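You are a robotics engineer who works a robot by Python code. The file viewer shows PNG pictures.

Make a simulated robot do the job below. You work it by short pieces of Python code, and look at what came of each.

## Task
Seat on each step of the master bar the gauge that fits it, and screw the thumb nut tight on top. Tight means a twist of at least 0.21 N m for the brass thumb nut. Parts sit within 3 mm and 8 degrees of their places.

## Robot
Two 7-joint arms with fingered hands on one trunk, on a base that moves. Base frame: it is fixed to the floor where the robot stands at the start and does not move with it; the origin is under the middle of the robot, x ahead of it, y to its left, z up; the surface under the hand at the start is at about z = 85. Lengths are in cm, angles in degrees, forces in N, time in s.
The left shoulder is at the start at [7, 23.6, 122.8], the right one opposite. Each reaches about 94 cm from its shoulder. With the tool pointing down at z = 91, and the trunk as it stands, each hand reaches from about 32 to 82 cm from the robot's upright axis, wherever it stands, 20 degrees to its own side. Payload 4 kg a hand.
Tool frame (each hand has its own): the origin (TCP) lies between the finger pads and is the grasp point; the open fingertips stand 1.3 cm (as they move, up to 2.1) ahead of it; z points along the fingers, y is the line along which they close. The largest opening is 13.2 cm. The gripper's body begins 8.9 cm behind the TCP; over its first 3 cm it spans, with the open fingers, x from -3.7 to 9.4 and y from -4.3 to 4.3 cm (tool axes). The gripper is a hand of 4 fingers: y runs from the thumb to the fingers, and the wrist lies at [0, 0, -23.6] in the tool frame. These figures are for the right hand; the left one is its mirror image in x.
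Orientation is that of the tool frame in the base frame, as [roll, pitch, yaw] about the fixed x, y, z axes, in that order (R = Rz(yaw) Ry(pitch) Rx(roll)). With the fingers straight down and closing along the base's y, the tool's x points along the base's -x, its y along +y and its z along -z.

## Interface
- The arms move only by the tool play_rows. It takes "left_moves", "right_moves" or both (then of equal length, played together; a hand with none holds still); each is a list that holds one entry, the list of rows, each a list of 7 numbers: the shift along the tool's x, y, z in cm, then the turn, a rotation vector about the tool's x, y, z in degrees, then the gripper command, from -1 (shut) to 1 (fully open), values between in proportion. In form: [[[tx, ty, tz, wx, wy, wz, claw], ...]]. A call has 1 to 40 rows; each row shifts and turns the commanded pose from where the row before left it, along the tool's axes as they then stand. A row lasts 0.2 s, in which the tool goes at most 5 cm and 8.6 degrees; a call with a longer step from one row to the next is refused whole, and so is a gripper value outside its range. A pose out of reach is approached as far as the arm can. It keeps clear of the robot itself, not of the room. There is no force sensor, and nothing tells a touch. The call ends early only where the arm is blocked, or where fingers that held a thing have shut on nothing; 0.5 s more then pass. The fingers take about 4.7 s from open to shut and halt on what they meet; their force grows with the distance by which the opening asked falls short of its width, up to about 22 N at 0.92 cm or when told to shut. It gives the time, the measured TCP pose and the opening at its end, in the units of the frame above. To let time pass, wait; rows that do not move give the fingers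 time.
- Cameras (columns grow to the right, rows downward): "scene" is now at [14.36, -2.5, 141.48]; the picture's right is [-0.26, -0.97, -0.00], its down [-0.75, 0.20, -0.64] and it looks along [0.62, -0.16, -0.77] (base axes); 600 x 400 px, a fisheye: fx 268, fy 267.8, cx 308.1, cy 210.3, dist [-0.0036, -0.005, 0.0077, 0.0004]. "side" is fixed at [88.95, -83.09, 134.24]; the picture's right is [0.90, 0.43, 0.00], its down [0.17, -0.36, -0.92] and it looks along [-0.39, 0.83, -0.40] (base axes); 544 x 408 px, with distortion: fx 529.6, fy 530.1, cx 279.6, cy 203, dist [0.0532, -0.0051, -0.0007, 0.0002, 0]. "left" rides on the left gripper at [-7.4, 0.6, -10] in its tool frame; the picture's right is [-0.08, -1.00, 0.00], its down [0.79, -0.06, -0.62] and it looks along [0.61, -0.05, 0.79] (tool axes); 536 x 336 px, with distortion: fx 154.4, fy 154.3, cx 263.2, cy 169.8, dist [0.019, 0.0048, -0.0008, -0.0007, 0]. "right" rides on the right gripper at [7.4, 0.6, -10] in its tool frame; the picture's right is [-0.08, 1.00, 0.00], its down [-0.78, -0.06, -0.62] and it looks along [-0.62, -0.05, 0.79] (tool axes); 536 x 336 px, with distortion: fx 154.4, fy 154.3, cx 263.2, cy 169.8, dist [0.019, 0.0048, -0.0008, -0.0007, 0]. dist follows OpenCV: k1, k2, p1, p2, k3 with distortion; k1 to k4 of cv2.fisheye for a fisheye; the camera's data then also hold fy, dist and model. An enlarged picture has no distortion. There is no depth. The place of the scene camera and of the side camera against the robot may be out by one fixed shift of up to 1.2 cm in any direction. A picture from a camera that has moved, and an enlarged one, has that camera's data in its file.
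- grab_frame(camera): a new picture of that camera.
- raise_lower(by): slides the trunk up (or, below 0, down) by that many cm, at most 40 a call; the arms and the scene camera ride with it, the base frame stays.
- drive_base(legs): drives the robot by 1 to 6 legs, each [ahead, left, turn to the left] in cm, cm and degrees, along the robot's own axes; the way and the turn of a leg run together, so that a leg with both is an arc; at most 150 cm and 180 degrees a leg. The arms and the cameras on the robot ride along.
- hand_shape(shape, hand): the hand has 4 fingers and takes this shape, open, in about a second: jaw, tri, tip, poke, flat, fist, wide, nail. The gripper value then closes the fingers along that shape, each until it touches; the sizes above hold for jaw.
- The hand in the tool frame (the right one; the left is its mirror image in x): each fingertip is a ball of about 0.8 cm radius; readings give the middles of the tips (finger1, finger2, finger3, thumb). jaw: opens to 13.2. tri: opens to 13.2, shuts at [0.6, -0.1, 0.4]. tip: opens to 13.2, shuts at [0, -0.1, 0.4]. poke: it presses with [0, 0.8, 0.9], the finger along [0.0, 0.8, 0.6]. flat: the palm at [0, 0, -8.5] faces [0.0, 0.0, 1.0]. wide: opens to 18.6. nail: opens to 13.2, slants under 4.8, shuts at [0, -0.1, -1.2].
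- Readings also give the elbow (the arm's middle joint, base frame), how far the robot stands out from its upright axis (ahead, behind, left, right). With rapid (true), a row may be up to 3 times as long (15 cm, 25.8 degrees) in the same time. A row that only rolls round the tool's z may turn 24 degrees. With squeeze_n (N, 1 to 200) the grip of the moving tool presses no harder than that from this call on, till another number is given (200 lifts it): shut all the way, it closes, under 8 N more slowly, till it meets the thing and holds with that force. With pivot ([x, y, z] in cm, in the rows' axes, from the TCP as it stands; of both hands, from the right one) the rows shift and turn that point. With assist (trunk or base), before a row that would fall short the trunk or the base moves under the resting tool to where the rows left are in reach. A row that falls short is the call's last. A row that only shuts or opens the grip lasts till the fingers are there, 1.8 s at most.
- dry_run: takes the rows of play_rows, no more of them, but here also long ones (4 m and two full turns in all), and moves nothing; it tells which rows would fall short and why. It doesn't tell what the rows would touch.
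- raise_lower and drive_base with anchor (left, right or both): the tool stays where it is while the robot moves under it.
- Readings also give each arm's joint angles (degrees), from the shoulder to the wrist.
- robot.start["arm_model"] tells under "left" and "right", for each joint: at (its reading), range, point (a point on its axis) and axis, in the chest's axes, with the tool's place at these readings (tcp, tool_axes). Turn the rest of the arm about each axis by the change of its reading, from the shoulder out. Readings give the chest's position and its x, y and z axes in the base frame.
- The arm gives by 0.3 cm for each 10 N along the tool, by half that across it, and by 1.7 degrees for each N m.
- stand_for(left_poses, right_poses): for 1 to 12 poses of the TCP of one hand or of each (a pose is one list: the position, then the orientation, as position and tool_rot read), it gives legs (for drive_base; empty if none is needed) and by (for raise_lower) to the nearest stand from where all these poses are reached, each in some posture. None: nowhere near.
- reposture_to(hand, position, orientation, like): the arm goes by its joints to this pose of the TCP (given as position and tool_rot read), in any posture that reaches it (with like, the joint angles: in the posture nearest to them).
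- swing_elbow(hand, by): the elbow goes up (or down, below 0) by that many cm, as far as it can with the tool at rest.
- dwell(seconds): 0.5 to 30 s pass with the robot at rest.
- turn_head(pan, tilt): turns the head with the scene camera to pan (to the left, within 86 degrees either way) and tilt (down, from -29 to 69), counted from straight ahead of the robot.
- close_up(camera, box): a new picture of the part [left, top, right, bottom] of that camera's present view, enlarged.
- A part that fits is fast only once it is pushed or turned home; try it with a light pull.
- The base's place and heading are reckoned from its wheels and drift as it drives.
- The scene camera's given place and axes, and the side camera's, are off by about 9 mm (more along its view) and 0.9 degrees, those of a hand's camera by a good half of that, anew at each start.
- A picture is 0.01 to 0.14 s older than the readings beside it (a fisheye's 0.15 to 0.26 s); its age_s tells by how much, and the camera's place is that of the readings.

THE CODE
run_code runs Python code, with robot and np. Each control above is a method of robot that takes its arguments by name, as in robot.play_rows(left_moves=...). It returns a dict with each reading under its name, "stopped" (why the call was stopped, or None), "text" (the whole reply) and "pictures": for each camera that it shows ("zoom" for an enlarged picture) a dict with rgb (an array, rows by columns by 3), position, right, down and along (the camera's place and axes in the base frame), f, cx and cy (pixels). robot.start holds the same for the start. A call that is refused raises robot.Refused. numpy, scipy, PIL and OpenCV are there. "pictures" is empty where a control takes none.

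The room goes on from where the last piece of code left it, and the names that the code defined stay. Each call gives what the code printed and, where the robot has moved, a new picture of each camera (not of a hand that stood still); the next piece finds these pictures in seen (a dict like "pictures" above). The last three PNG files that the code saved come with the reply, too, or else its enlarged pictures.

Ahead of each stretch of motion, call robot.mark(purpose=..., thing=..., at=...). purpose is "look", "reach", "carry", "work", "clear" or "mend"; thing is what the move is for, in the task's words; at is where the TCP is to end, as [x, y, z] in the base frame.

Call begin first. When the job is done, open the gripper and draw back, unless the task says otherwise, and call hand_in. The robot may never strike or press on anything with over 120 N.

Request:
begin()

```text
The code runs in /workdir/runs/start0.
time_s: 0.0
left_position: [47.82, 8.44, 121.03]
left_tool_rot: [179.8, -0.1, -180.0]
left_grip_width: 13.16
left_shape: jaw
left_fingertips: [[-2.21, 7.46, 0.54], [-0.01, 7.38, 0.47], [2.31, 7.39, 0.55], [0.02, -7.67, 0.42]]
left_joint angles: [143.7, 17.5, -112.4, 95.1, -83.7, 49.9, -110.0]
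left_elbow: [27.97, 31.22, 149.3]
right_position: [45.5, -33.06, 113.46]
right_tool_rot: [179.9, -0.1, -180.0]
right_grip_width: 13.19
right_shape: jaw
right_fingertips: [[2.3, 7.44, 0.55], [0.04, 7.38, 0.48], [-2.32, 7.41, 0.5], [-0.01, -7.48, 0.36]]
right_joint angles: [-15.4, 141.6, 25.1, 114.2, -65.3, 43.9, 53.4]
right_elbow: [16.91, -44.11, 149.07]
trunk travel left (down, up): [-70.7, 23.3]
robot x, y, heading: [0.34, 0.12, 0.0]
stands out: [57.8, 28.8, 38.4, 52.5]
chest position: [0.39, -0.11, 122.7]
chest axes: [[1.0, 0.0, -0.003], [0.0, 1.0, 0.0008], [0.003, -0.0008, 1.0]]
head pan, tilt: [-14.9, 50.3]
at 0 s; pictures: scene, right, left, side
```

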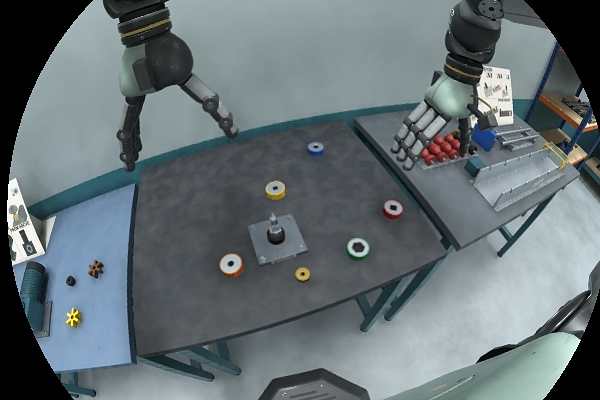

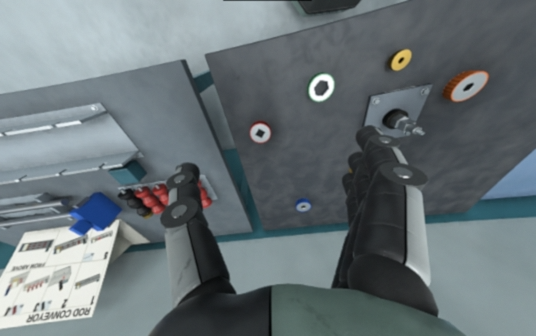

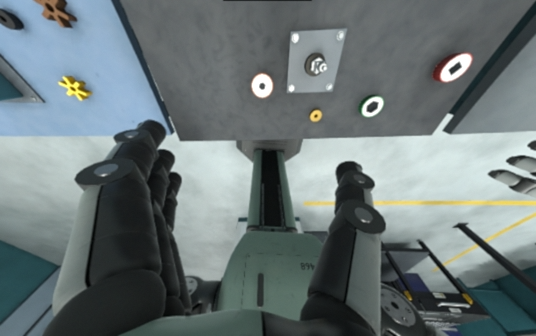

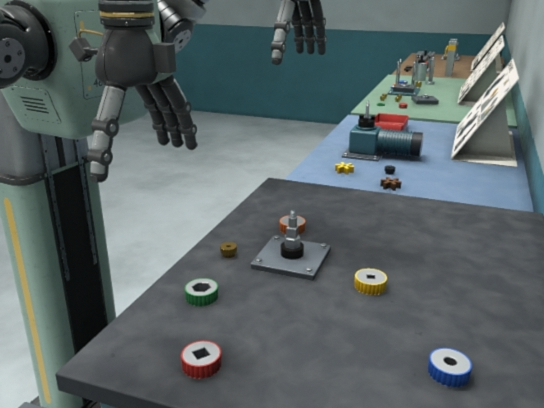

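```python
print(robot.start.keys())
print(robot.start['arm_model'])
for k,v in robot.start['pictures'].items():
    print(k,{a:(b if a!='rgb' else b.shape) for a,b in v.items()})
from PIL import Image
import cv2
def save(p,name,scale=1):
    im=Image.fromarray(p['rgb'] if isinstance(p,dict) else p)
    if scale!=1: im=im.resize((int(im.width*scale),int(im.height*scale)),Image.LANCZOS)
    im.save(name)
z1=robot.close_up(camera='side',box=[245,200,337,282])
print(z1['text'])
z1=z1['pictures']['zoom']; print({a:(b if a!='rgb' else b.shape) for a,b in z1.items()})
z2=robot.close_up(camera='scene',box=[238,200,318,270])['pictures']['zoom']
z3=robot.close_up(camera='left',box=[275,22,355,102])['pictures']['zoom']
save(z1,'z1.png');save(z2,'z2.png');save(z3,'z3.png')
```

```text
dict_keys(['stopped', 'text', 'time_s', 'left_position', 'left_tool_rot', 'left_grip_width', 'left_shape', 'left_fingertips', 'left_joint angles', 'left_elbow', 'right_position', 'right_tool_rot', 'right_grip_width', 'right_shape', 'right_fingertips', 'right_joint angles', 'right_elbow', 'trunk travel left (down, up)', 'robot x, y, heading', 'stands out', 'chest position', 'chest axes', 'head pan, tilt', 'pictures', 'arm_model'])
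{'left': {'at': [143.69, 17.46, -112.37, 95.12, -83.69, 49.85, -109.97], 'range': [[-66.0, 170.0], [-23.0, 147.0], [-147.0, 147.0], [2.0, 144.0], [-84.0, 84.0], [-115.0, 115.0], [-172.0, 172.0]], 'point': [[6.64, 16.33, 0.03], [6.64, 23.65, 0.03], [12.5, 26.79, 8.05], [27.66, 31.33, 26.78], [41.29, 6.66, 27.27], [46.95, 8.7, 22.24], [46.97, 8.7, 16.74]], 'axis': [[0.0, -1.0, 0.0008], [-0.8075, 0.0005, 0.5898], [-0.5626, -0.3007, -0.7701], [0.6794, 0.3625, -0.638], [-0.6024, -0.2209, -0.767], [-0.3417, 0.9398, -0.0023], [-0.0047, 0.0007, 1.0]], 'slides': [False, False, False, False, False, False, False], 'tcp': [47.06, 8.69, -1.4], 'tool_axes': [[-1.0, -0.0002, -0.0047], [-0.0002, 1.0, -0.0007], [0.0047, -0.0007, -1.0]]}, 'right': {'at': [-15.44, 141.63, 25.05, 114.23, -65.35, 43.87, 53.42], 'range': [[-66.0, 170.0], [-23.0, 147.0], [-147.0, 147.0], [2.0, 144.0], [-84.0, 84.0], [-115.0, 115.0], [-172.0, 172.0]], 'point': [[6.64, -16.12, 0.06], [6.64, -23.45, 0.07], [8.79, -29.91, 7.95], [16.77, -43.95, 26.4], [40.3, -29.68, 20.26], [44.69, -32.93, 14.63], [44.72, -32.93, 9.13]], 'axis': [[0.0, -1.0, 0.0008], [-0.9647, 0.0002, 0.2634], [0.2065, -0.6201, 0.7568], [-0.2604, 0.7108, 0.6534], [0.5754, -0.4292, 0.6962], [0.596, 0.803, 0.0024], [0.005, -0.0007, -1.0]], 'slides': [False, False, False, False, False, False, False], 'tcp': [44.81, -32.94, -9.01], 'tool_axes': [[-1.0, 0.0001, -0.005], [0.0001, 1.0, -0.0007], [0.005, -0.0007, -1.0]]}}
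scene {'position': array([ 14.36,  -2.5 , 141.48]), 'right': array([-2.572e-01, -9.664e-01, -1.000e-04]), 'down': array([-0.7452,  0.1984, -0.6366]), 'along': array([ 0.6152, -0.1637, -0.7712]), 'f': 268.0, 'cx': 308.1, 'cy': 210.3, 'fy': 267.8, 'dist': array([-0.0036, -0.005 ,  0.0077,  0.0004]), 'model': 'fisheye', 'age_s': 0.199, 'rgb': (400, 600, 3)}
right {'position': array([ 38.14, -32.5 , 123.41]), 'right': array([0.078 , 0.997 , 0.0012]), 'down': array([ 0.7855, -0.0622,  0.6157]), 'along': array([ 0.6139, -0.047 , -0.7879]), 'f': 154.4, 'cx': 263.2, 'cy': 169.8, 'fy': 154.3, 'dist': array([ 0.019 ,  0.0048, -0.0008, -0.0007,  0.    ]), 'model': 'radial', 'age_s': 0.038, 'rgb': (336, 536, 3)}
left {'position': array([ 55.12,   9.07, 131.22]), 'right': array([ 7.850e-02, -9.969e-01, -3.000e-04]), 'down': array([-0.7851, -0.062 ,  0.6162]), 'along': array([-0.6144, -0.0482, -0.7876]), 'f': 154.4, 'cx': 263.2, 'cy': 169.8, 'fy': 154.3, 'dist': array([ 0.019 ,  0.0048, -0.0008, -0.0007,  0.    ]), 'model': 'radial', 'age_s': 0.021, 'rgb': (336, 536, 3)}
side {'position': array([ 88.95, -83.09, 134.24]), 'right': array([0.9031, 0.4295, 0.    ]), 'down': array([ 0.1697, -0.3568, -0.9186]), 'along': array([-0.3945,  0.8296, -0.3951]), 'f': 529.6, 'cx': 279.6, 'cy': 203.0, 'fy': 530.1, 'dist': array([ 0.0532, -0.0051, -0.0007,  0.0002,  0.    ]), 'model': 'radial', 'age_s': 0.092, 'rgb': (408, 544, 3)}
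5.00 times; it has an f, cx and cy of its own
{'position': array([ 88.95, -83.09, 134.24]), 'right': array([0.9031, 0.4295, 0.    ]), 'down': array([ 0.1697, -0.3568, -0.9186]), 'along': array([-0.3945,  0.8296, -0.3951]), 'f': 2648.9, 'cx': 214.9, 'cy': 15.0, 'age_s': 0.092, 'rgb': (410, 544, 3)}
at 0 s; pictures: z1.png, z2.png, z3.png
```

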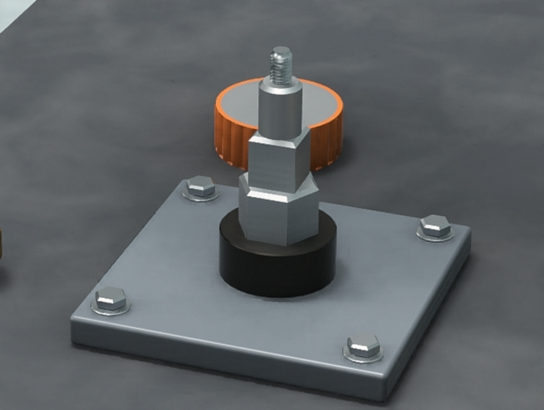

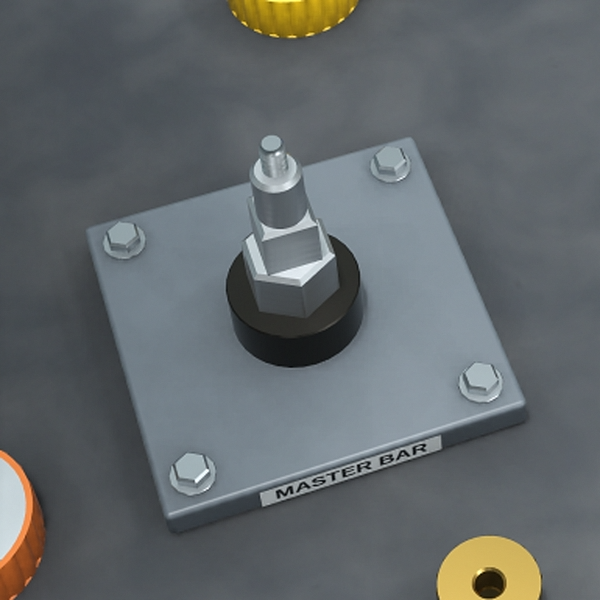

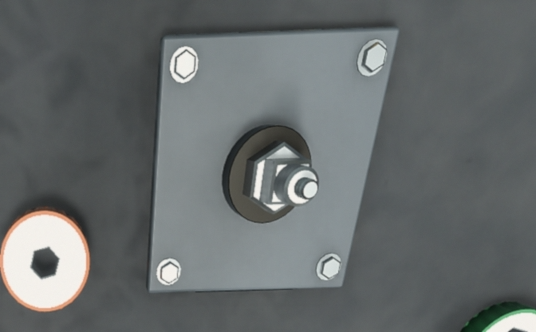

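```python
S0=robot.start['pictures']
loc={'scene':{'orange':(231,265),'yellow':(275,190),'blue':(316,149),'red':(393,209),'green':(358,248),'nut':(303,274)},
'side':{'orange':(292,224),'yellow':(370,281),'blue':(450,367),'red':(201,358),'green':(201,291),'nut':(229,249)}}
Z={}
def zoom(cam,c,h):
    return robot.close_up(camera=cam,box=[c[0]-h,c[1]-h,c[0]+h,c[1]+h])['pictures']['zoom']
def mosaic(ims,cols,sz=400):
    rows=(len(ims)+cols-1)//cols
    M=Image.new('RGB',(cols*sz,rows*sz))
    for i,a in enumerate(ims):
        im=Image.fromarray(a); s=sz/max(im.size); im=im.resize((int(im.width*s),int(im.height*s)),Image.LANCZOS)
        M.paste(im,((i%cols)*sz,(i//cols)*sz))
    return M
for cam in loc:
    for n,c in loc[cam].items():
        Z[cam,n]=zoom(cam,c,20 if cam=='scene' else 30)
        print(cam,n,Z[cam,n]['rgb'].shape,Z[cam,n]['f'],Z[cam,n]['cx'],Z[cam,n]['cy'],Z[cam,n]['along'])
    mosaic([Z[cam,n]['rgb'] for n in loc[cam]],3,500).save(f'm_{cam}.png')
```

```text
scene orange (600, 600, 3) 2238.2 980.4 -184.5 [ 0.6152 -0.1637 -0.7712]
scene yellow (600, 600, 3) 2238.2 580.9 472.8 [ 0.6152 -0.1637 -0.7712]
scene blue (600, 600, 3) 2238.2 231.7 825.8 [ 0.6152 -0.1637 -0.7712]
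scene red (600, 600, 3) 2238.2 -439.6 311.2 [ 0.6152 -0.1637 -0.7712]
scene green (600, 600, 3) 2238.2 -129.4 -25.6 [ 0.6152 -0.1637 -0.7712]
scene nut (600, 600, 3) 2238.2 344.2 -247.2 [ 0.6152 -0.1637 -0.7712]
side orange (410, 544, 3) 3621.0 186.9 61.3 [-0.3945  0.8296 -0.3951]
side yellow (410, 544, 3) 3625.9 -345.3 -327.5 [-0.3945  0.8296 -0.3951]
side blue (410, 544, 3) 3650.9 -891.0 -913.9 [-0.3945  0.8296 -0.3951]
side red (410, 544, 3) 3650.9 811.1 -857.1 [-0.3945  0.8296 -0.3951]
side green (410, 544, 3) 3625.9 808.5 -395.7 [-0.3945  0.8296 -0.3951]
side nut (410, 544, 3) 3621.0 617.5 -109.1 [-0.3945  0.8296 -0.3951]
at 0 s; pictures: m_scene.png, m_side.png
```

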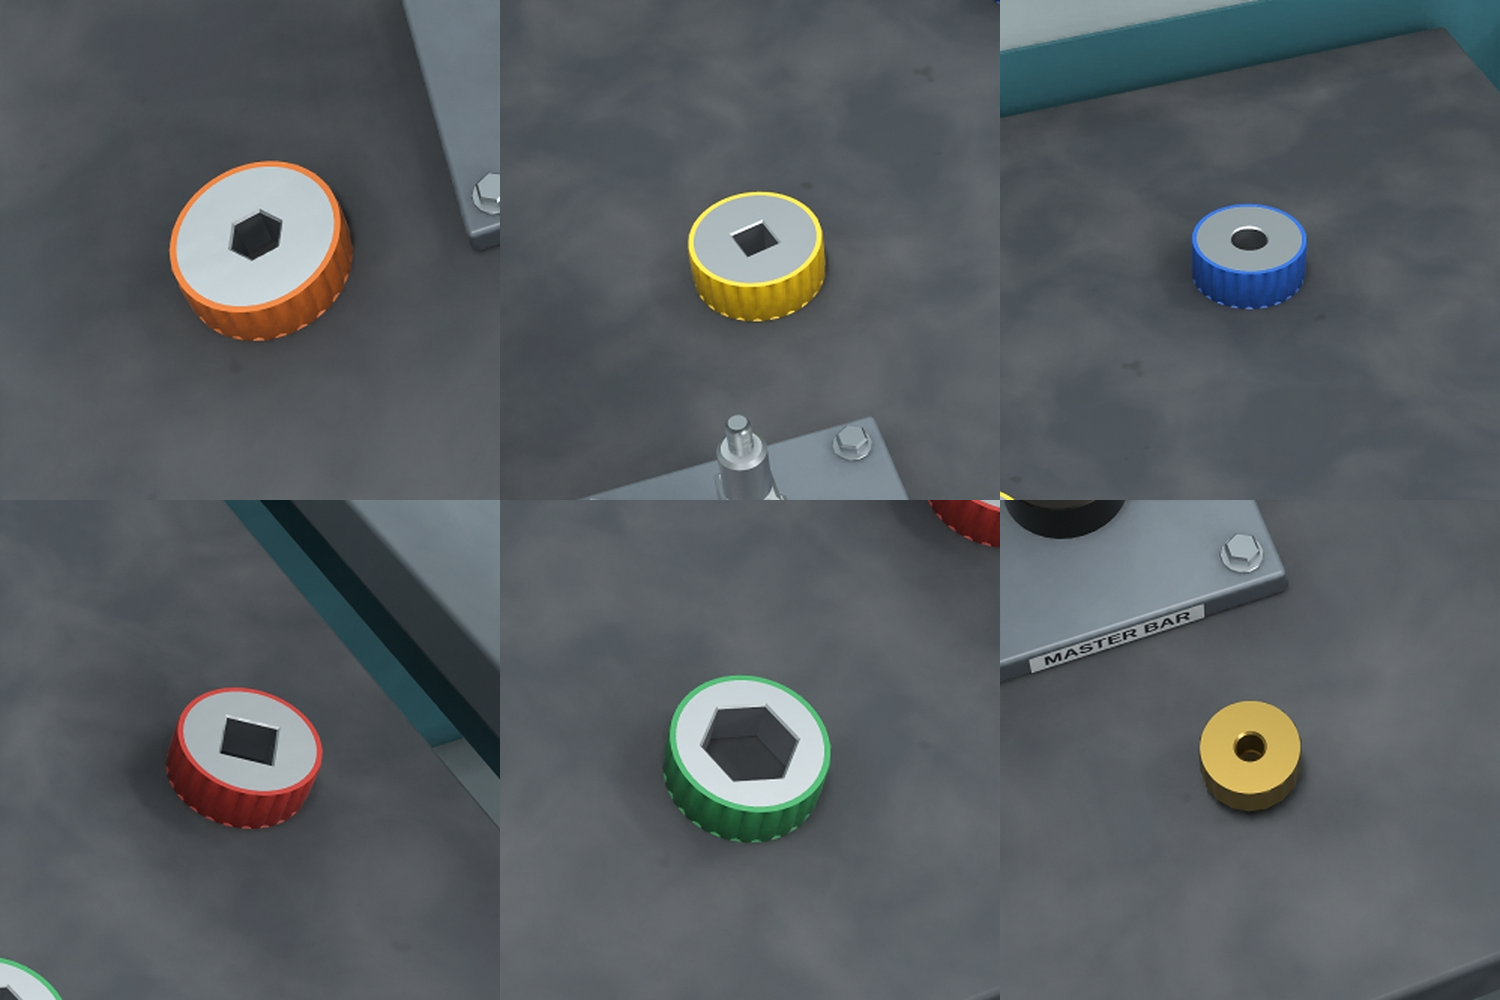

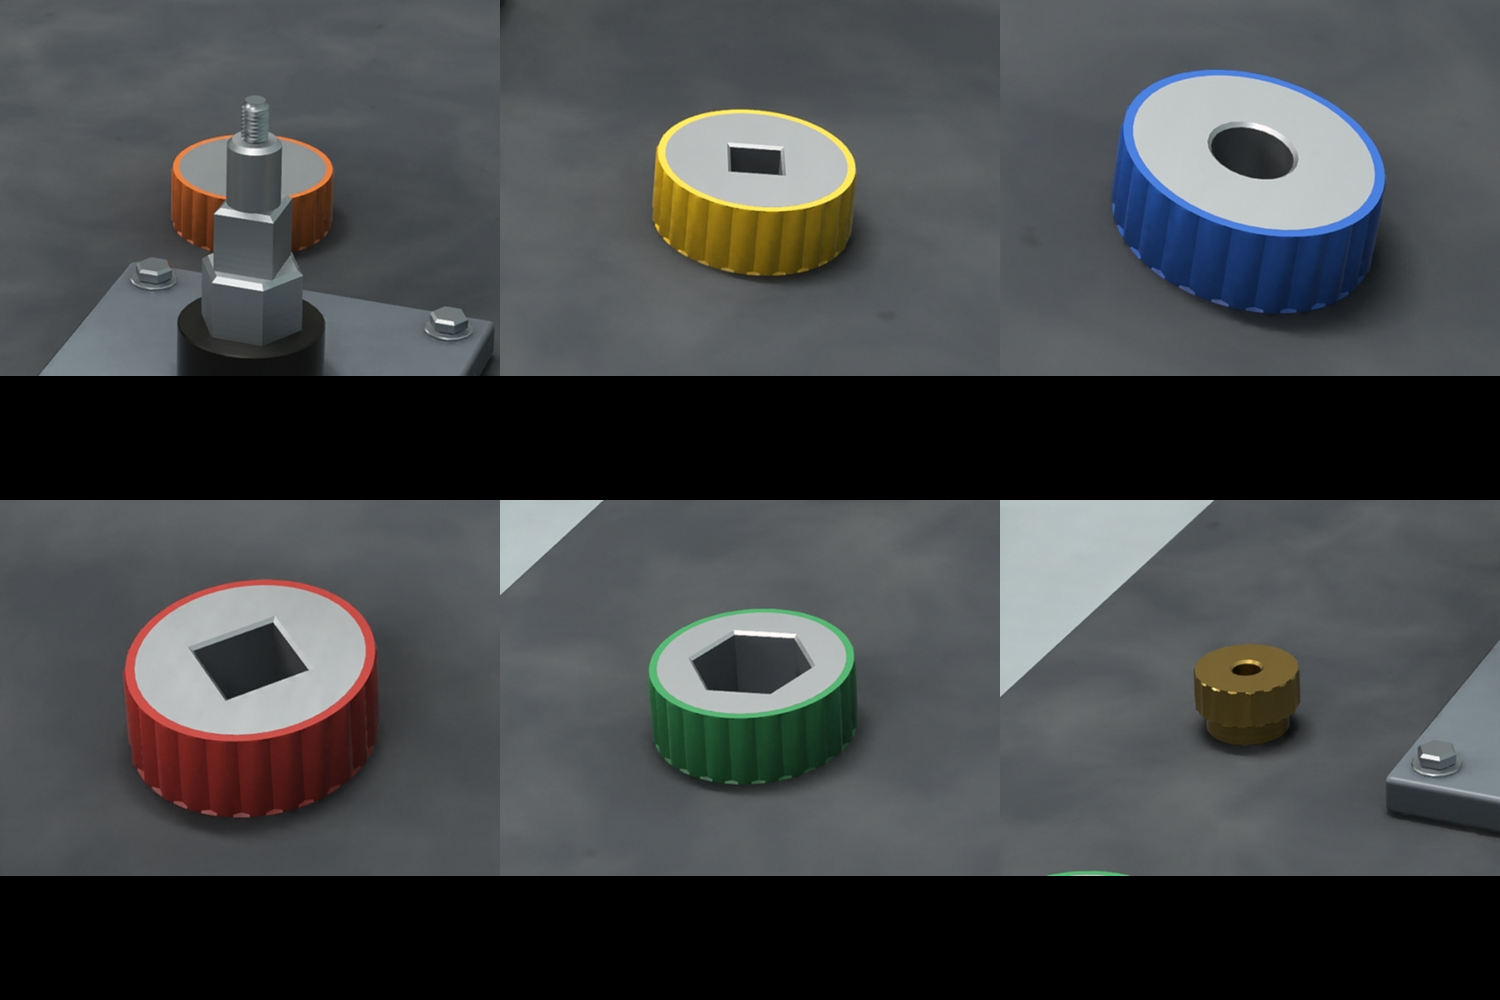

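```python
loc['right']={'orange':(467,86),'blue':(303,206),'red':(260,132),'green':(321,88),'nut':(401,60),'bar':(403,122)}
loc['left']={'orange':(262,85),'red':(454,68),'green':(372,106),'nut':(316,116),'bar':(316,65)}
for cam in ['right','left']:
    for n,c in loc[cam].items():
        Z[cam,n]=zoom(cam,c,28)
        print(cam,n,Z[cam,n]['rgb'].shape,Z[cam,n]['f'],Z[cam,n]['cx'],Z[cam,n]['cy'])
    mosaic([Z[cam,n]['rgb'] for n in loc[cam]],3,536).save(f'm_{cam}.png')
```

```text
right orange (332, 536, 3) 940.1 -911.0 650.5
right blue (332, 536, 3) 917.4 32.0 -49.0
right red (332, 536, 3) 918.8 287.0 390.1
right green (332, 536, 3) 929.3 -77.0 652.6
right nut (332, 536, 3) 938.7 -544.3 812.1
right bar (332, 536, 3) 925.3 -551.9 446.4
left orange (332, 536, 3) 933.3 274.8 673.6
left red (332, 536, 3) 941.4 -839.7 756.6
left green (332, 536, 3) 924.0 -373.5 541.9
left nut (332, 536, 3) 921.3 -45.5 484.6
left bar (332, 536, 3) 938.7 -49.5 793.4
at 0 s; pictures: m_right.png, m_left.png
```

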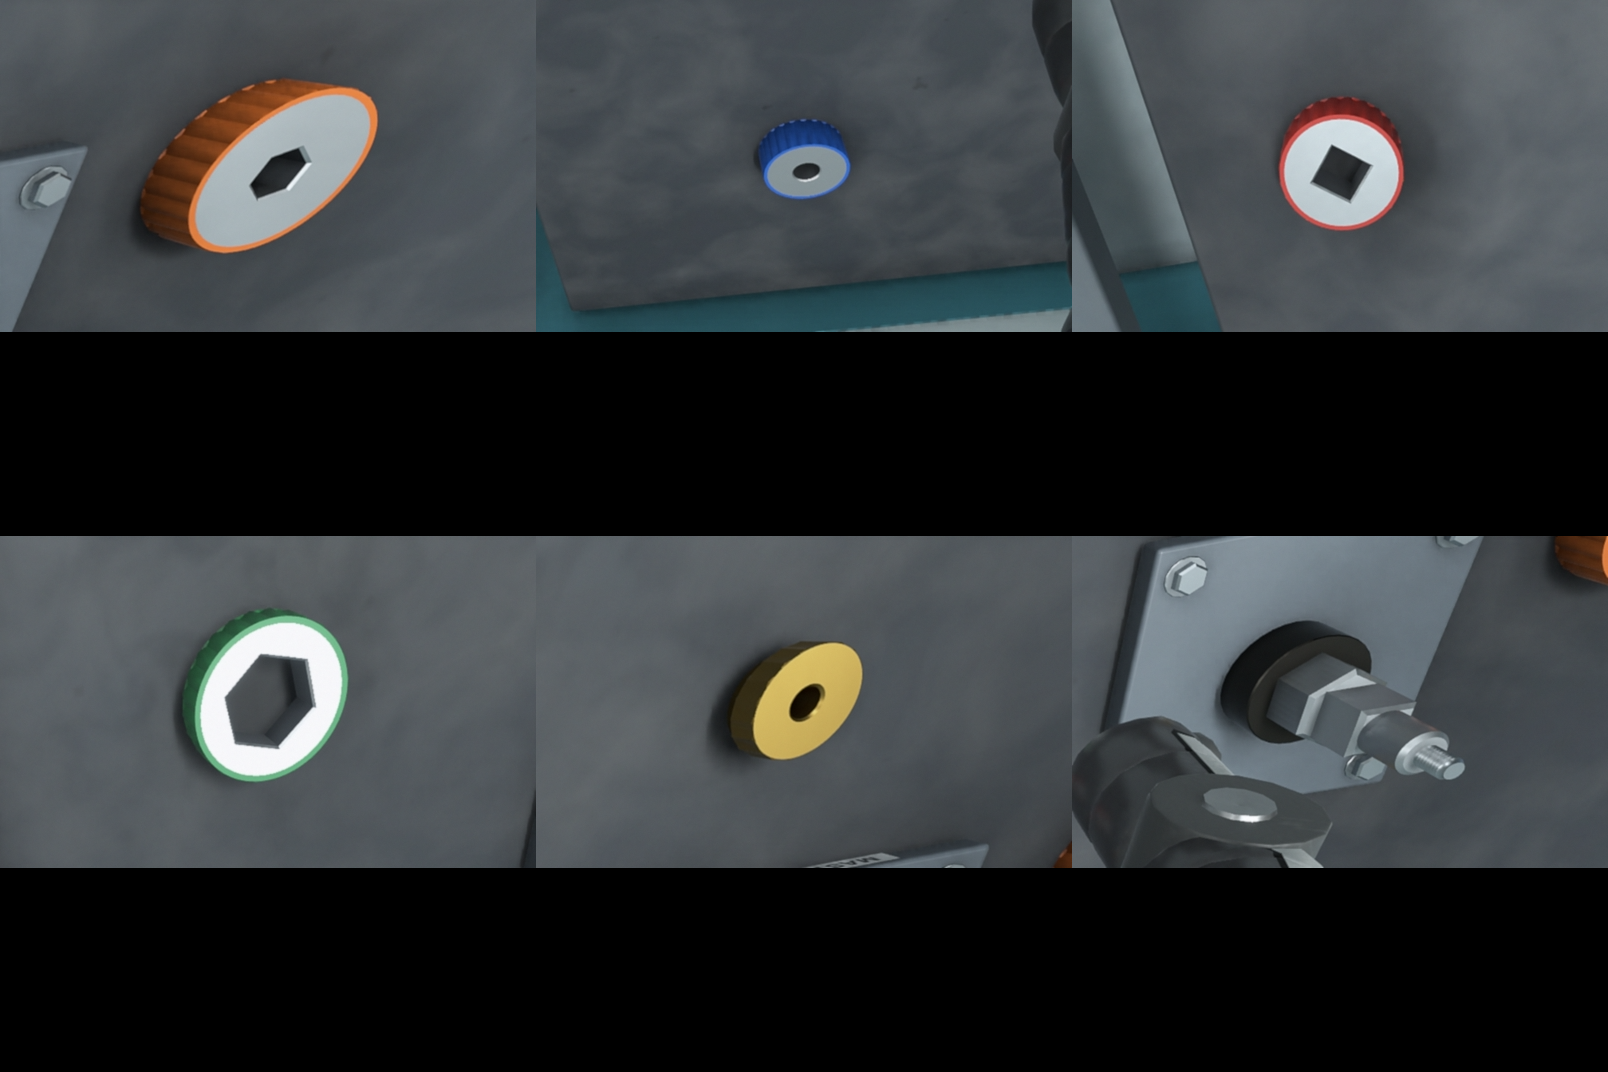

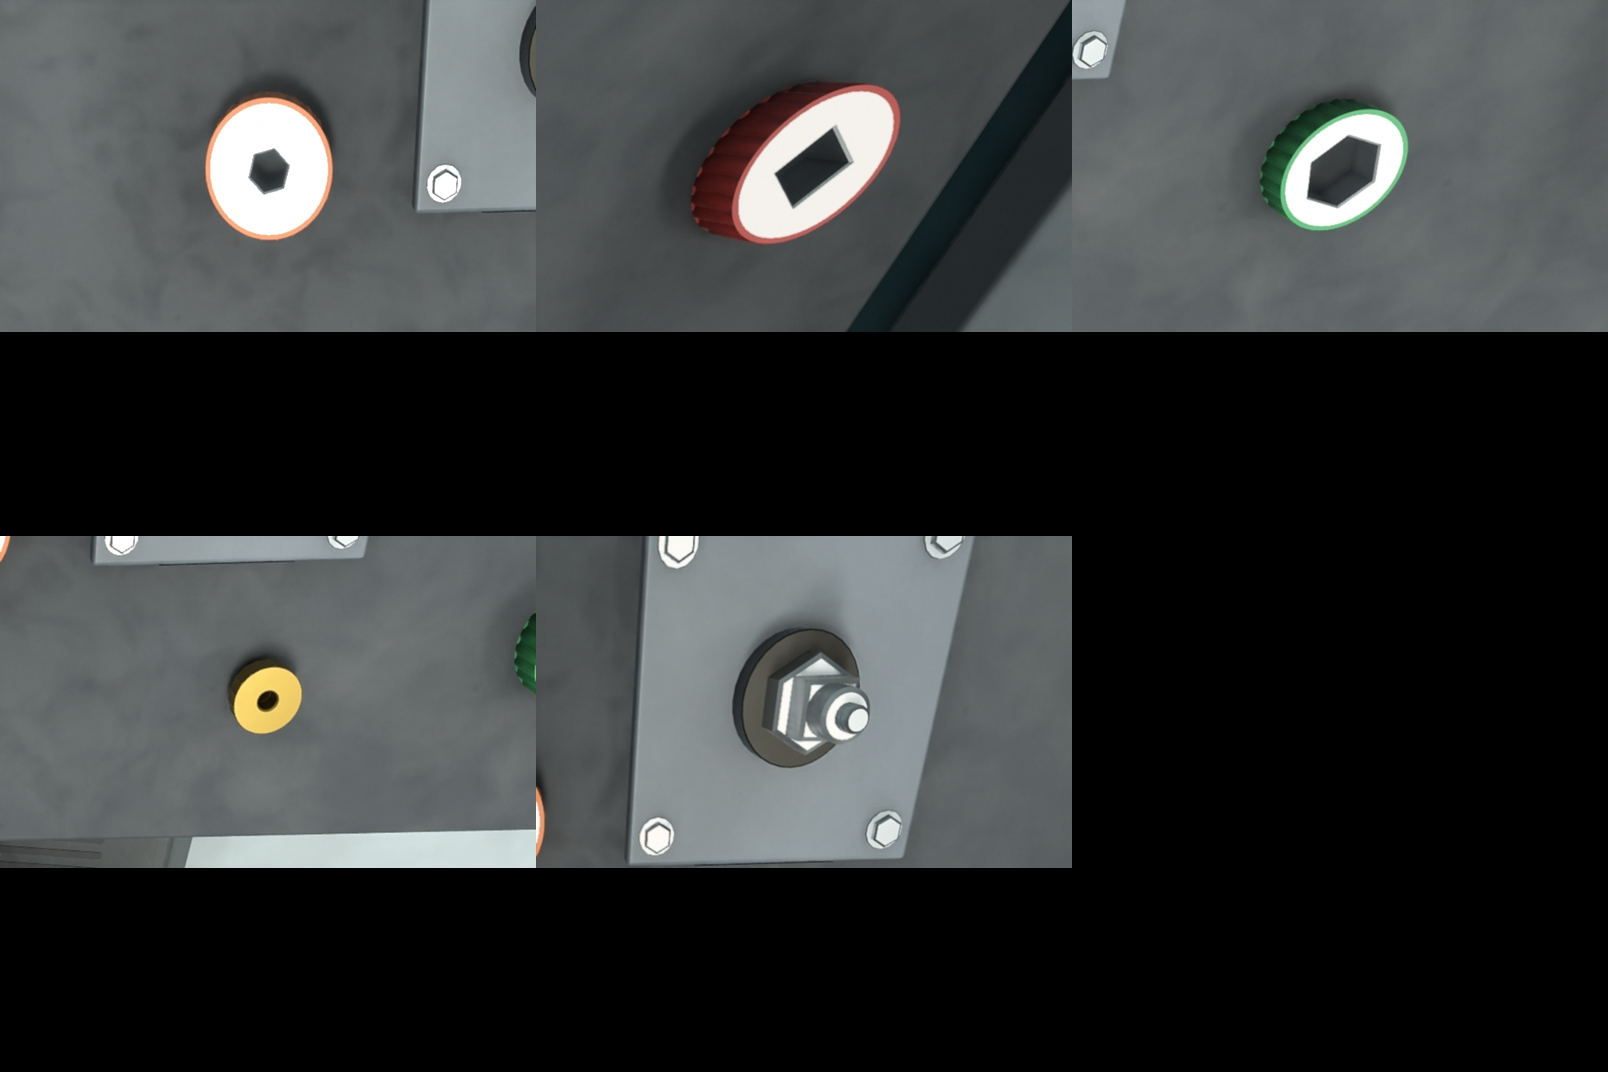

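```python
from scipy.spatial.transform import Rotation as Rot
from scipy.optimize import least_squares
from scipy import ndimage as ndi
from PIL import ImageDraw
def chroma(rgb):
    a=rgb.astype(float); return (a.max(2)-a.min(2))
def disc_edge(pic,thr=45,seed=None):
    rgb=pic['rgb']; ch=chroma(rgb)
    m=ch>thr
    H,W=m.shape
    lab,n=ndi.label(m)
    best=None
    if seed is None: seed=(W/2,H/2)
    for i in range(1,n+1):
        mi=lab==i
        if mi.sum()<200: continue
        f=ndi.binary_fill_holes(mi)&~mi
        l2,n2=ndi.label(f)
        for j in range(1,n2+1):
            a=(l2==j).sum()
            if a>500:
                cy,cx=ndi.center_of_mass(l2==j)
                d=np.hypot(cx-seed[0],cy-seed[1])
                if best is None or d<best[0]: best=(d,l2==j)
    if best is None: return None
    c,_=cv2.findContours(best[1].astype(np.uint8),cv2.RETR_EXTERNAL,cv2.CHAIN_APPROX_NONE)
    return max(c,key=len)[:,0,:].astype(float)
def refine_edges(rgb,pts,nrm,w=3,sig=0.7):
    img=ndi.gaussian_filter(rgb.astype(float),(sig,sig,0))
    ts=np.arange(-w,w+.01,0.25)
    P=pts[:,None,:]+ts[None,:,None]*nrm[:,None,:]
    v=np.stack([ndi.map_coordinates(img[...,k],[P[...,1],P[...,0]],order=3,mode='nearest') for k in range(3)],-1)
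    g=np.linalg.norm(np.gradient(v,axis=1),axis=2)*4
    i=g.argmax(1); ok=(i>0)&(i<len(ts)-1)
    return pts+ts[i][:,None]*nrm,g.max(1),ok
def ell_pts(e,n=90):
    (cx,cy),(a,b),th=e; th=np.radians(th); t=np.linspace(0,2*np.pi,n,endpoint=False)
    R=np.array([[np.cos(th),-np.sin(th)],[np.sin(th),np.cos(th)]])
    p=np.c_[a/2*np.cos(t),b/2*np.sin(t)]@R.T+[cx,cy]
    nn=np.c_[b*np.cos(t),a*np.sin(t)]@R.T; nn/=np.linalg.norm(nn,axis=1)[:,None]
    return p,nn
E={}
for (cam,n),p in Z.items():
    if n in('nut','bar'): continue
    c=disc_edge(p)
    if c is None: print('none',cam,n); continue
    e=cv2.fitEllipse(c.astype(np.float32))
    pts,nn=ell_pts(e); q,g,ok=refine_edges(p['rgb'],pts+0.5*nn,nn,w=2)
    e2=cv2.fitEllipse(q[ok].astype(np.float32))
    E[cam,n]=q[ok]
    print(cam,n,np.round(e[0],1),np.round(e[1],1),np.round(e2[0],1),np.round(e2[1],1),ok.sum())
Z['scene','bar']=robot.close_up(camera='scene',box=[255,207,297,249])['pictures']['zoom']
Z['side','bar']=robot.close_up(camera='side',box=[262,205,322,265])['pictures']['zoom']
Z['side','plate']=z1;Z['scene','plate']=z2;Z['left','plate']=z3
save(Z['scene','bar'],'a.png',2);save(Z['side','bar'],'b.png',2.5);save(Z['right','bar'],'c.png',2.5)
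```

```text
scene orange [305.7 283.2] [155.9 195.7] [305.7 283.2] [157.7 197.6] 90
scene yellow [305.6 286.6] [102.7 146.1] [305.6 286.5] [104.7 148. ] 90
scene blue [298.7 286.2] [ 74.8 123.4] [298.7 286.3] [ 77.5 126.5] 90
scene red [299.5 289. ] [112.6 162.5] [299.5 289. ] [114.1 164. ] 90
scene green [299.7 291.7] [146.6 179.6] [299.7 291.6] [148.1 181.1] 90
none side orange
side yellow [278.7 174.2] [ 98.3 197.4] [278.7 174.3] [100.5 199.6] 90
side blue [275.7 166. ] [154.8 267.6] [275.8 165.9] [157.  269.9] 90
side red [271.8 173.9] [159.2 251. ] [271.7 173.9] [160.8 252.8] 90
side green [273.2 177.4] [108.1 205.7] [273.1 177.2] [109.1 206.6] 90
right orange [282.1 170.2] [ 98.7 206.5] [282.2 170.3] [100.4 208.8] 90
right blue [270.4 171. ] [46.1 77.1] [270.5 171. ] [49.4 79.9] 78
right red [269.  172.1] [105.6 113.3] [269.  172.2] [107.  114.7] 90
right green [270.6 162.7] [128.7 163.9] [270.7 162.8] [128.7 163.9] 90
left orange [268.5 168.7] [116.3 130.7] [268.5 168.7] [117.8 132.1] 90
left red [279.4 164.3] [ 96.2 188.9] [279.5 164.3] [ 97.3 190.5] 90
left green [271.6 169.7] [ 89.2 134.8] [271.7 169.8] [ 89.7 135.7] 90
at 0 s; pictures: a.png, b.png, c.png
```

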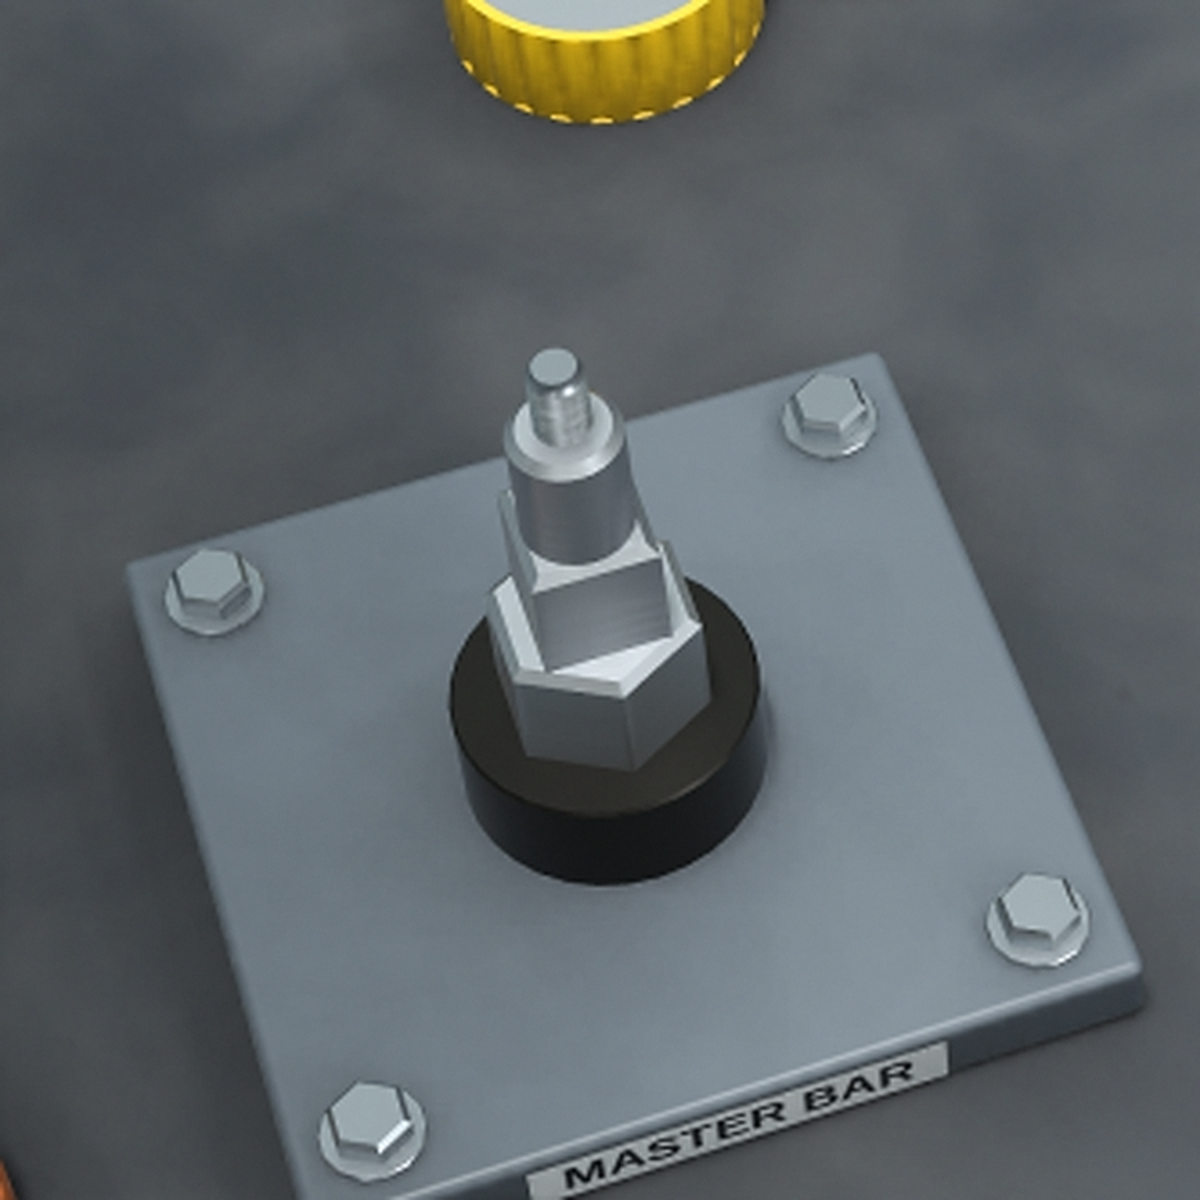

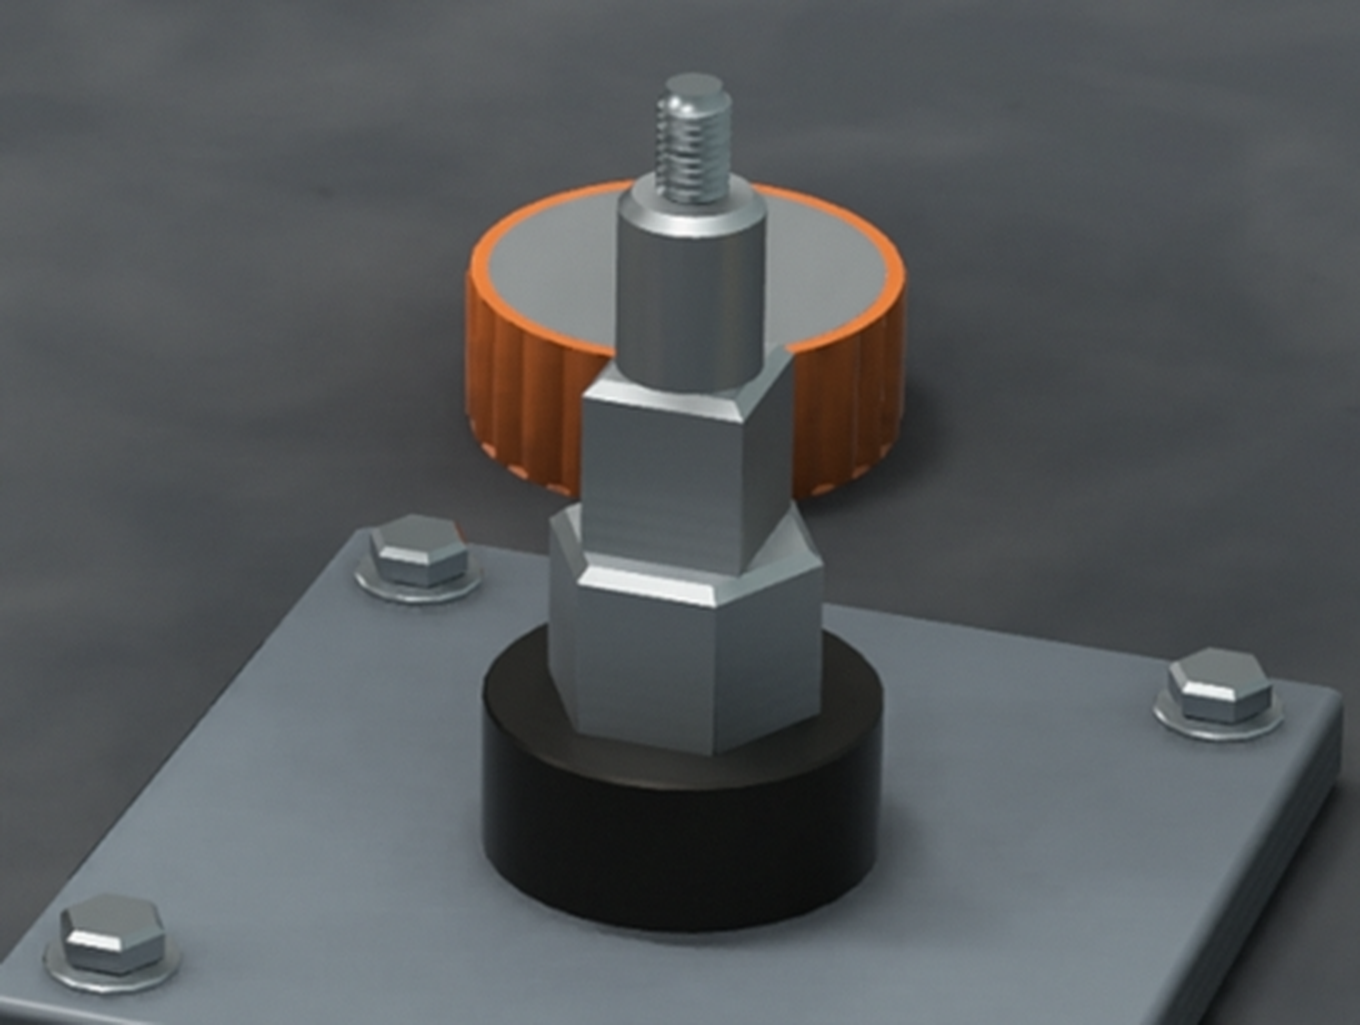

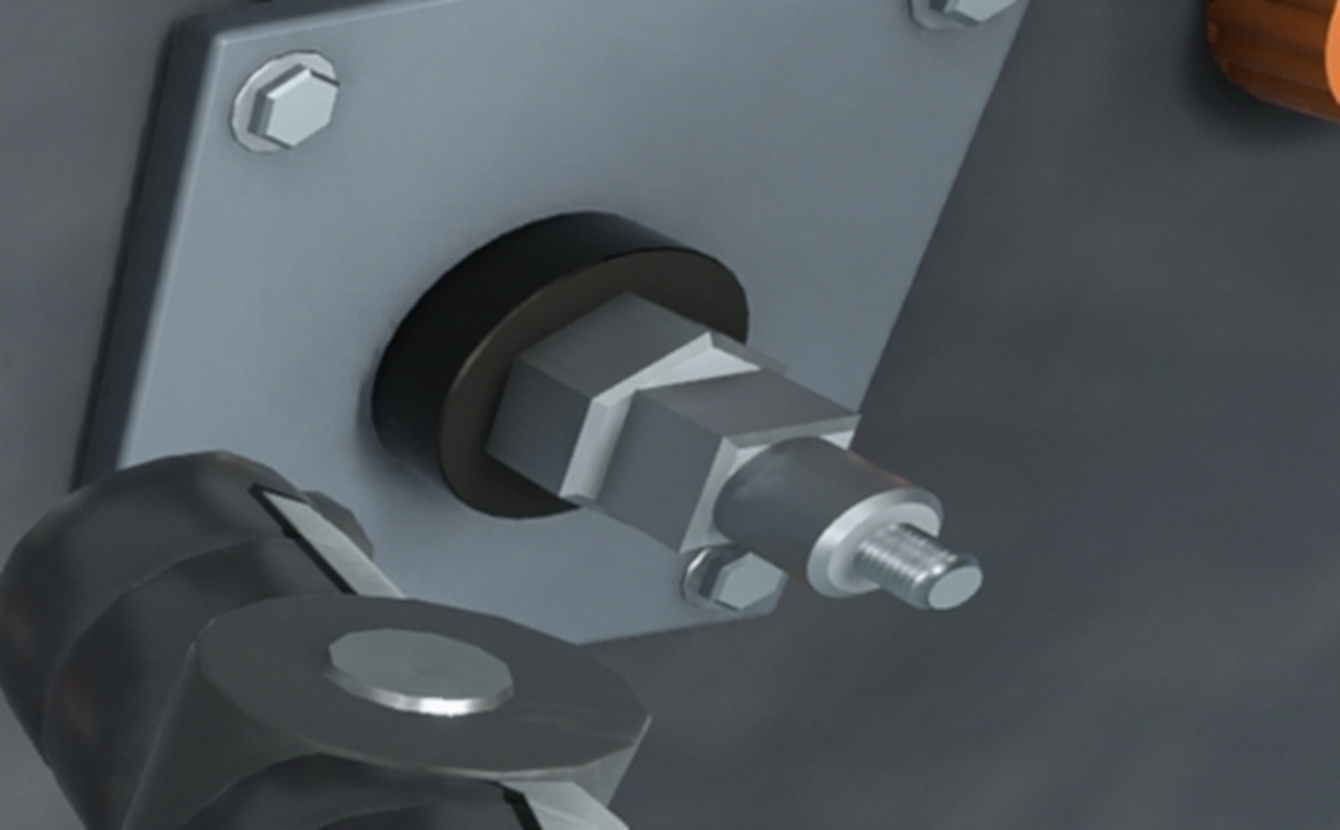

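```python
def camRp(pic,d=None):
    R=np.c_[pic['right'],pic['down'],pic['along']]; u,s,vt=np.linalg.svd(R); R=u@vt
    p=np.array(pic['position'],float)
    if d is not None:
        p=p+R@d[:3]; R=R@Rot.from_rotvec(np.radians(d[3:6])).as_matrix()
    return R,p
def proj(P,pic,d=None):
    R,p=camRp(pic,d); q=(np.atleast_2d(P)-p)@R
    return np.c_[q[:,0]/q[:,2]*pic['f']+pic['cx'],q[:,1]/q[:,2]*pic['f']+pic['cy']]
def rays(px,pic,d=None):
    R,p=camRp(pic,d); px=np.atleast_2d(px)
    v=np.c_[(px[:,0]-pic['cx'])/pic['f'],(px[:,1]-pic['cy'])/pic['f'],np.ones(len(px))]@R.T
    return p,v/np.linalg.norm(v,axis=1)[:,None]
def onz(px,pic,z,d=None):
    p,v=rays(px,pic,d); return p+v*((z-p[2])/v[:,2])[:,None]
def us(p,s): return (np.array(p,float)+0.5)/s-0.5
PT=[]
def add(key,s,dd):
    for k,v in dd.items(): PT.append((key,k,us(v,s)))
add(('scene','bar'),2,{'tip':(553,367),('b',45):(211,572),('b',315):(829,398),('b',225):(1040,902),('b',135):(369,1110),
 ('hb',180):(636,770),('hb',120):(527,755),('hb',240):(711,699),('ht',180):(623,697),('ht',120):(513,683),('ht',240):(700,623),
 ('st',135):(534,594),('st',225):(663,557),('sb',135):(547,672),('sb',225):(671,636)})
add(('side','bar'),2.5,{'tip':(694,84),('b',135):(419,531),('b',45):(1219,666),('b',225):(112,913),
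 ('hb',240):(578,735),('hb',300):(714,754),('hb',0):(821,710),('ht',240):(577,585),('ht',300):(715,605),('ht',0):(823,563),
 ('st',225):(583,398),('st',315):(744,421),('st',45):(794,353),('sb',225):(582,553),('sb',315):(741,575)})
add(('side','plate'),1,{('b',315):(363,341)})
add(('right','bar'),2.5,{'tip':(955,587),('b',225):(302,109),('b',45):(750,583),('hb',180):(630,292),('hb',240):(517,357),('hb',300):(487,452),
 ('ht',180):(710,331),('ht',240):(592,400),('ht',300):(560,496),('st',135):(860,416),('st',225):(724,437),('st',315):(680,552),('sb',225):(636,391),('sb',135):(766,369),('sb',315):(597,503)})
add(('left','bar'),1,{'tip':(321,184),('b',135):(121,301),('b',225):(351,295)})
add(('left','plate'),1,{('b',45):(185,64),('b',315):(375,57),('b',135):(169,272),('b',225):(331,267),'tip':(310,188)})
cams=['scene','side','left','right']; G=['orange','yellow','blue','red','green']
class Par:
    def __init__(s,d): s.k=list(d); s.sh={k:np.size(v) for k,v in d.items()}; s.x0=np.concatenate([np.ravel(np.array(v,float)) for v in d.values()])
    def un(s,x):
        o={};i=0
        for k in s.k:
            n=s.sh[k]; o[k]=x[i:i+n] if n>1 else x[i]; i+=n
        return o
init={c:np.zeros(6) for c in cams}
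for g in G: init[g]=onz(E['scene',g].mean(0),Z['scene',g],87)[0,:2]
init.update(zt=87,r=2.3,bar=[48,-4],yaw=0,ztip=95,zb=86.5,rb=6.5,zhb=88,zht=90,zsb=90,zst=92,rh=1.5,rs=1.3,yawb=0,yaws=0)
def barpt(k,v):
    if k=='tip': return np.r_[v['bar'],v['ztip']]
    t,a=k; r={'b':v['rb'],'h':v['rh'],'s':v['rs']}[t[0]]; a=np.radians(a+{'b':v['yawb'],'h':v['yaw'],'s':v['yaws']}[t[0]])
    return np.r_[v['bar']+r*np.array([np.cos(a),np.sin(a)]),v['z'+t]]
def circ_res(px,pic,d,c,r,n=(0,0,1)):
    p,v=rays(px,pic,d); n=np.array(n,float)
    Q=p+v*(((c-p)@n)/(v@n))[:,None]; w=Q-c; w/=np.linalg.norm(w,axis=1)[:,None]
    a=proj(c+r*w,pic,d); t=proj(c+r*w+0.01*np.cross(n,w),pic,d)-a; t/=np.linalg.norm(t,axis=1)[:,None]
    return (px-a)[:,0]*t[:,1]-(px-a)[:,1]*t[:,0]
prior={'scene':[.8,.8,1,.55,.55,.55],'side':[.8,.8,1,.55,.55,.55],'left':[.3,.3,.4,.3,.3,.3],'right':[.3,.3,.4,.3,.3,.3]}
def res0(v):
    o=[]
    for (cam,g),px in E.items(): o.append(circ_res(px[::3],Z[cam,g],v[cam],np.r_[v[g],v['zt']],v['r'])/1.0)
    for key,k,px in PT: o.append((proj(barpt(k,v),Z[key],v[key[0]])[0]-px)/0.7)
    return o
def res(x):
    v=P.un(x); o=res0(v)
    for c in cams: o.append(v[c]/prior[c])
    return np.concatenate(o)
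P=Par(init); sol=least_squares(res,P.x0); V=P.un(sol.x)
sd=P.un(np.sqrt(np.diag(np.linalg.inv(sol.jac.T@sol.jac))))
for k in V: print(k,np.round(V[k],3),np.round(sd[k],3))
print(np.sqrt(np.mean(sol.fun**2)))
for (cam,g),px in E.items(): 
    r=circ_res(px,Z[cam,g],V[cam],np.r_[V[g],V['zt']],V['r']);print(cam,g,r.mean().round(2),r.std().round(2))
```

```text
scene [-1.874 -0.465  1.611  0.163 -0.305 -0.578] [0.234 0.25  0.324 0.032 0.117 0.131]
side [ 0.128 -0.175  0.439  0.062 -0.133 -0.516] [0.324 0.291 0.592 0.03  0.158 0.07 ]
left [ 0.053 -0.304  0.036  0.212 -0.395 -0.28 ] [0.259 0.232 0.248 0.087 0.114 0.136]
right [-0.265 -0.161 -0.826  0.012  0.069 -0.032] [0.243 0.229 0.234 0.046 0.113 0.135]
orange [47.956  9.111] [0.232 0.264]
yellow [69.18  -5.192] [0.278 0.222]
blue [ 84.822 -21.298] [0.355 0.237]
red [ 54.354 -34.724] [0.233 0.25 ]
green [ 45.153 -20.815] [0.219 0.207]
zt 87.178 0.36
r 2.454 0.018
bar [53.262 -2.664] [0.229 0.219]
yaw 6.436 0.287
ztip 95.373 0.317
zb 86.954 0.361
rb 6.783 0.049
zhb 88.188 0.354
zht 89.977 0.345
zsb 90.13 0.344
zst 91.963 0.334
rh 1.557 0.013
rs 1.264 0.011
yawb 6.024 0.177
yaws 6.541 0.351
0.43810695754526857
scene orange 0.1 0.26
scene yellow 0.17 0.13
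scene blue 0.15 0.18
scene red 0.08 0.16
scene green 0.1 0.17
side yellow 0.07 0.12
side blue -0.04 0.12
side red -0.01 0.13
side green 0.04 0.18
right orange -0.11 0.18
right blue -0.09 0.22
right red -0.1 0.11
right green -0.06 0.22
left orange -0.35 0.24
left red -0.06 0.12
left green -0.1 0.14
at 0 s; pictures: none, as the robot has not moved
```

```python
def rectify(pic,d,c,half=3.2,n=512,R=np.eye(3)):
    # image: right = -y, up = +x
    t=(np.arange(n)-(n-1)/2)*2*half/n
    A,B=np.meshgrid(t,t)
    Q=np.array(c)+np.c_[-B.ravel(),-A.ravel(),0*A.ravel()]@R.T
    uv=proj(Q,pic,d).astype(np.float32).reshape(n,n,2)
    return cv2.remap(pic['rgb'],uv[...,0],uv[...,1],cv2.INTER_CUBIC)
def poly_pts(N,af,yaw,m=10,lim=0.7):
    # yaw = direction of a corner
    P=[];Nn=[]
    for i in range(N):
        a=np.radians(yaw+(i+.5)*360/N); n=np.array([np.cos(a),np.sin(a),0]); t=np.array([-n[1],n[0],0])
        for s in np.linspace(-lim,lim,m): P.append(n*af/2+t*s*af/2*np.tan(np.pi/N)); Nn.append(n)
    return np.array(P),np.array(Nn)
def hole_fit(pic,d,c,N,R=np.eye(3)):
    im=rectify(pic,d,c,R=R).astype(float).mean(2); n=512; s=6.4/n
    yy,xx=np.mgrid[:n,:n]; rr=np.hypot(xx-255.5,yy-255.5)*s
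    ref=np.median(im[(rr>2.0)&(rr<2.3)])
    m=(np.abs(im-ref)>22)&(rr<2.1); m=ndi.binary_fill_holes(ndi.binary_closing(m,iterations=3))
    cs,_=cv2.findContours(m.astype(np.uint8),cv2.RETR_EXTERNAL,cv2.CHAIN_APPROX_NONE)
    q=max(cs,key=len)[:,0,:].astype(float); X=np.c_[-(q[:,1]-255.5)*s,-(q[:,0]-255.5)*s]
    def f(x):
        w=X-x[:2]
        if N==0: return np.linalg.norm(w,axis=1)-x[2]/2
        a=np.radians(x[3]+(np.arange(N)+.5)*360/N); return (w@np.array([np.cos(a),np.sin(a)])).max(1)-x[2]/2
    b=min((least_squares(f,[0,0,2,y],loss='soft_l1',f_scale=.02) for y in (0,20,40,60)),key=lambda r:r.cost)
    x=b.x.copy()
    if N: x[3]%=360/N
    return x,np.std(b.fun)
NS={'orange':6,'green':6,'red':4,'yellow':4,'blue':0}
for g in G:
    for cam in cams:
        if (cam,g) in E:
            x,e=hole_fit(Z[cam,g],V[cam],np.r_[V[g],V['zt']],NS[g]); print(g,cam,x.round(3),round(e,3))
mosaic([rectify(Z['scene',g],V['scene'],np.r_[V[g],V['zt']]) for g in G],3,400).save('a.png')
save(Z['side','nut']['rgb'][120:300,170:370],'b.png',5)
save(Z['scene','nut']['rgb'][220:400,210:390],'c.png',5)
```

```text
orange scene [-2.700e-02 -1.000e-03  1.589e+00  4.894e+01] 0.033
orange left [-8.0000e-03 -8.0000e-03  1.5820e+00  4.9196e+01] 0.007
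orange right [-1.4000e-02 -1.1000e-02  1.5790e+00  4.9323e+01] 0.04
yellow scene [-6.0000e-03  1.0000e-02  1.5370e+00  6.3489e+01] 0.022
yellow side [-3.0000e-03 -5.0000e-03  1.5380e+00  6.3642e+01] 0.009
blue scene [-5.000e-03  4.000e-03  1.847e+00  4.000e+01] 0.048
blue side [-5.000e-03 -1.200e-02  1.832e+00  4.000e+01] 0.04
blue right [-9.000e-03 -1.000e-02  1.837e+00  6.000e+01] 0.054
red scene [-2.7000e-02  9.0000e-03  2.0260e+00  1.1756e+01] 0.02
red side [-0.016 -0.044  1.99  11.604] 0.029
red left [-1.0000e-03  4.0000e-03  2.0550e+00  1.1989e+01] 0.006
red right [-6.0000e-03 -6.0000e-03  2.0290e+00  1.1959e+01] 0.009
green scene [-3.3000e-02  5.0000e-03  2.9280e+00  1.9652e+01] 0.034
green side [ 1.0000e-02 -1.0000e-03  2.9330e+00  1.9981e+01] 0.017
green left [-7.0000e-03  5.0000e-03  2.9490e+00  1.9933e+01] 0.006
green right [-6.0000e-03 -2.0000e-02  2.9340e+00  1.9954e+01] 0.031
at 0 s; pictures: a.png, b.png, c.png
```

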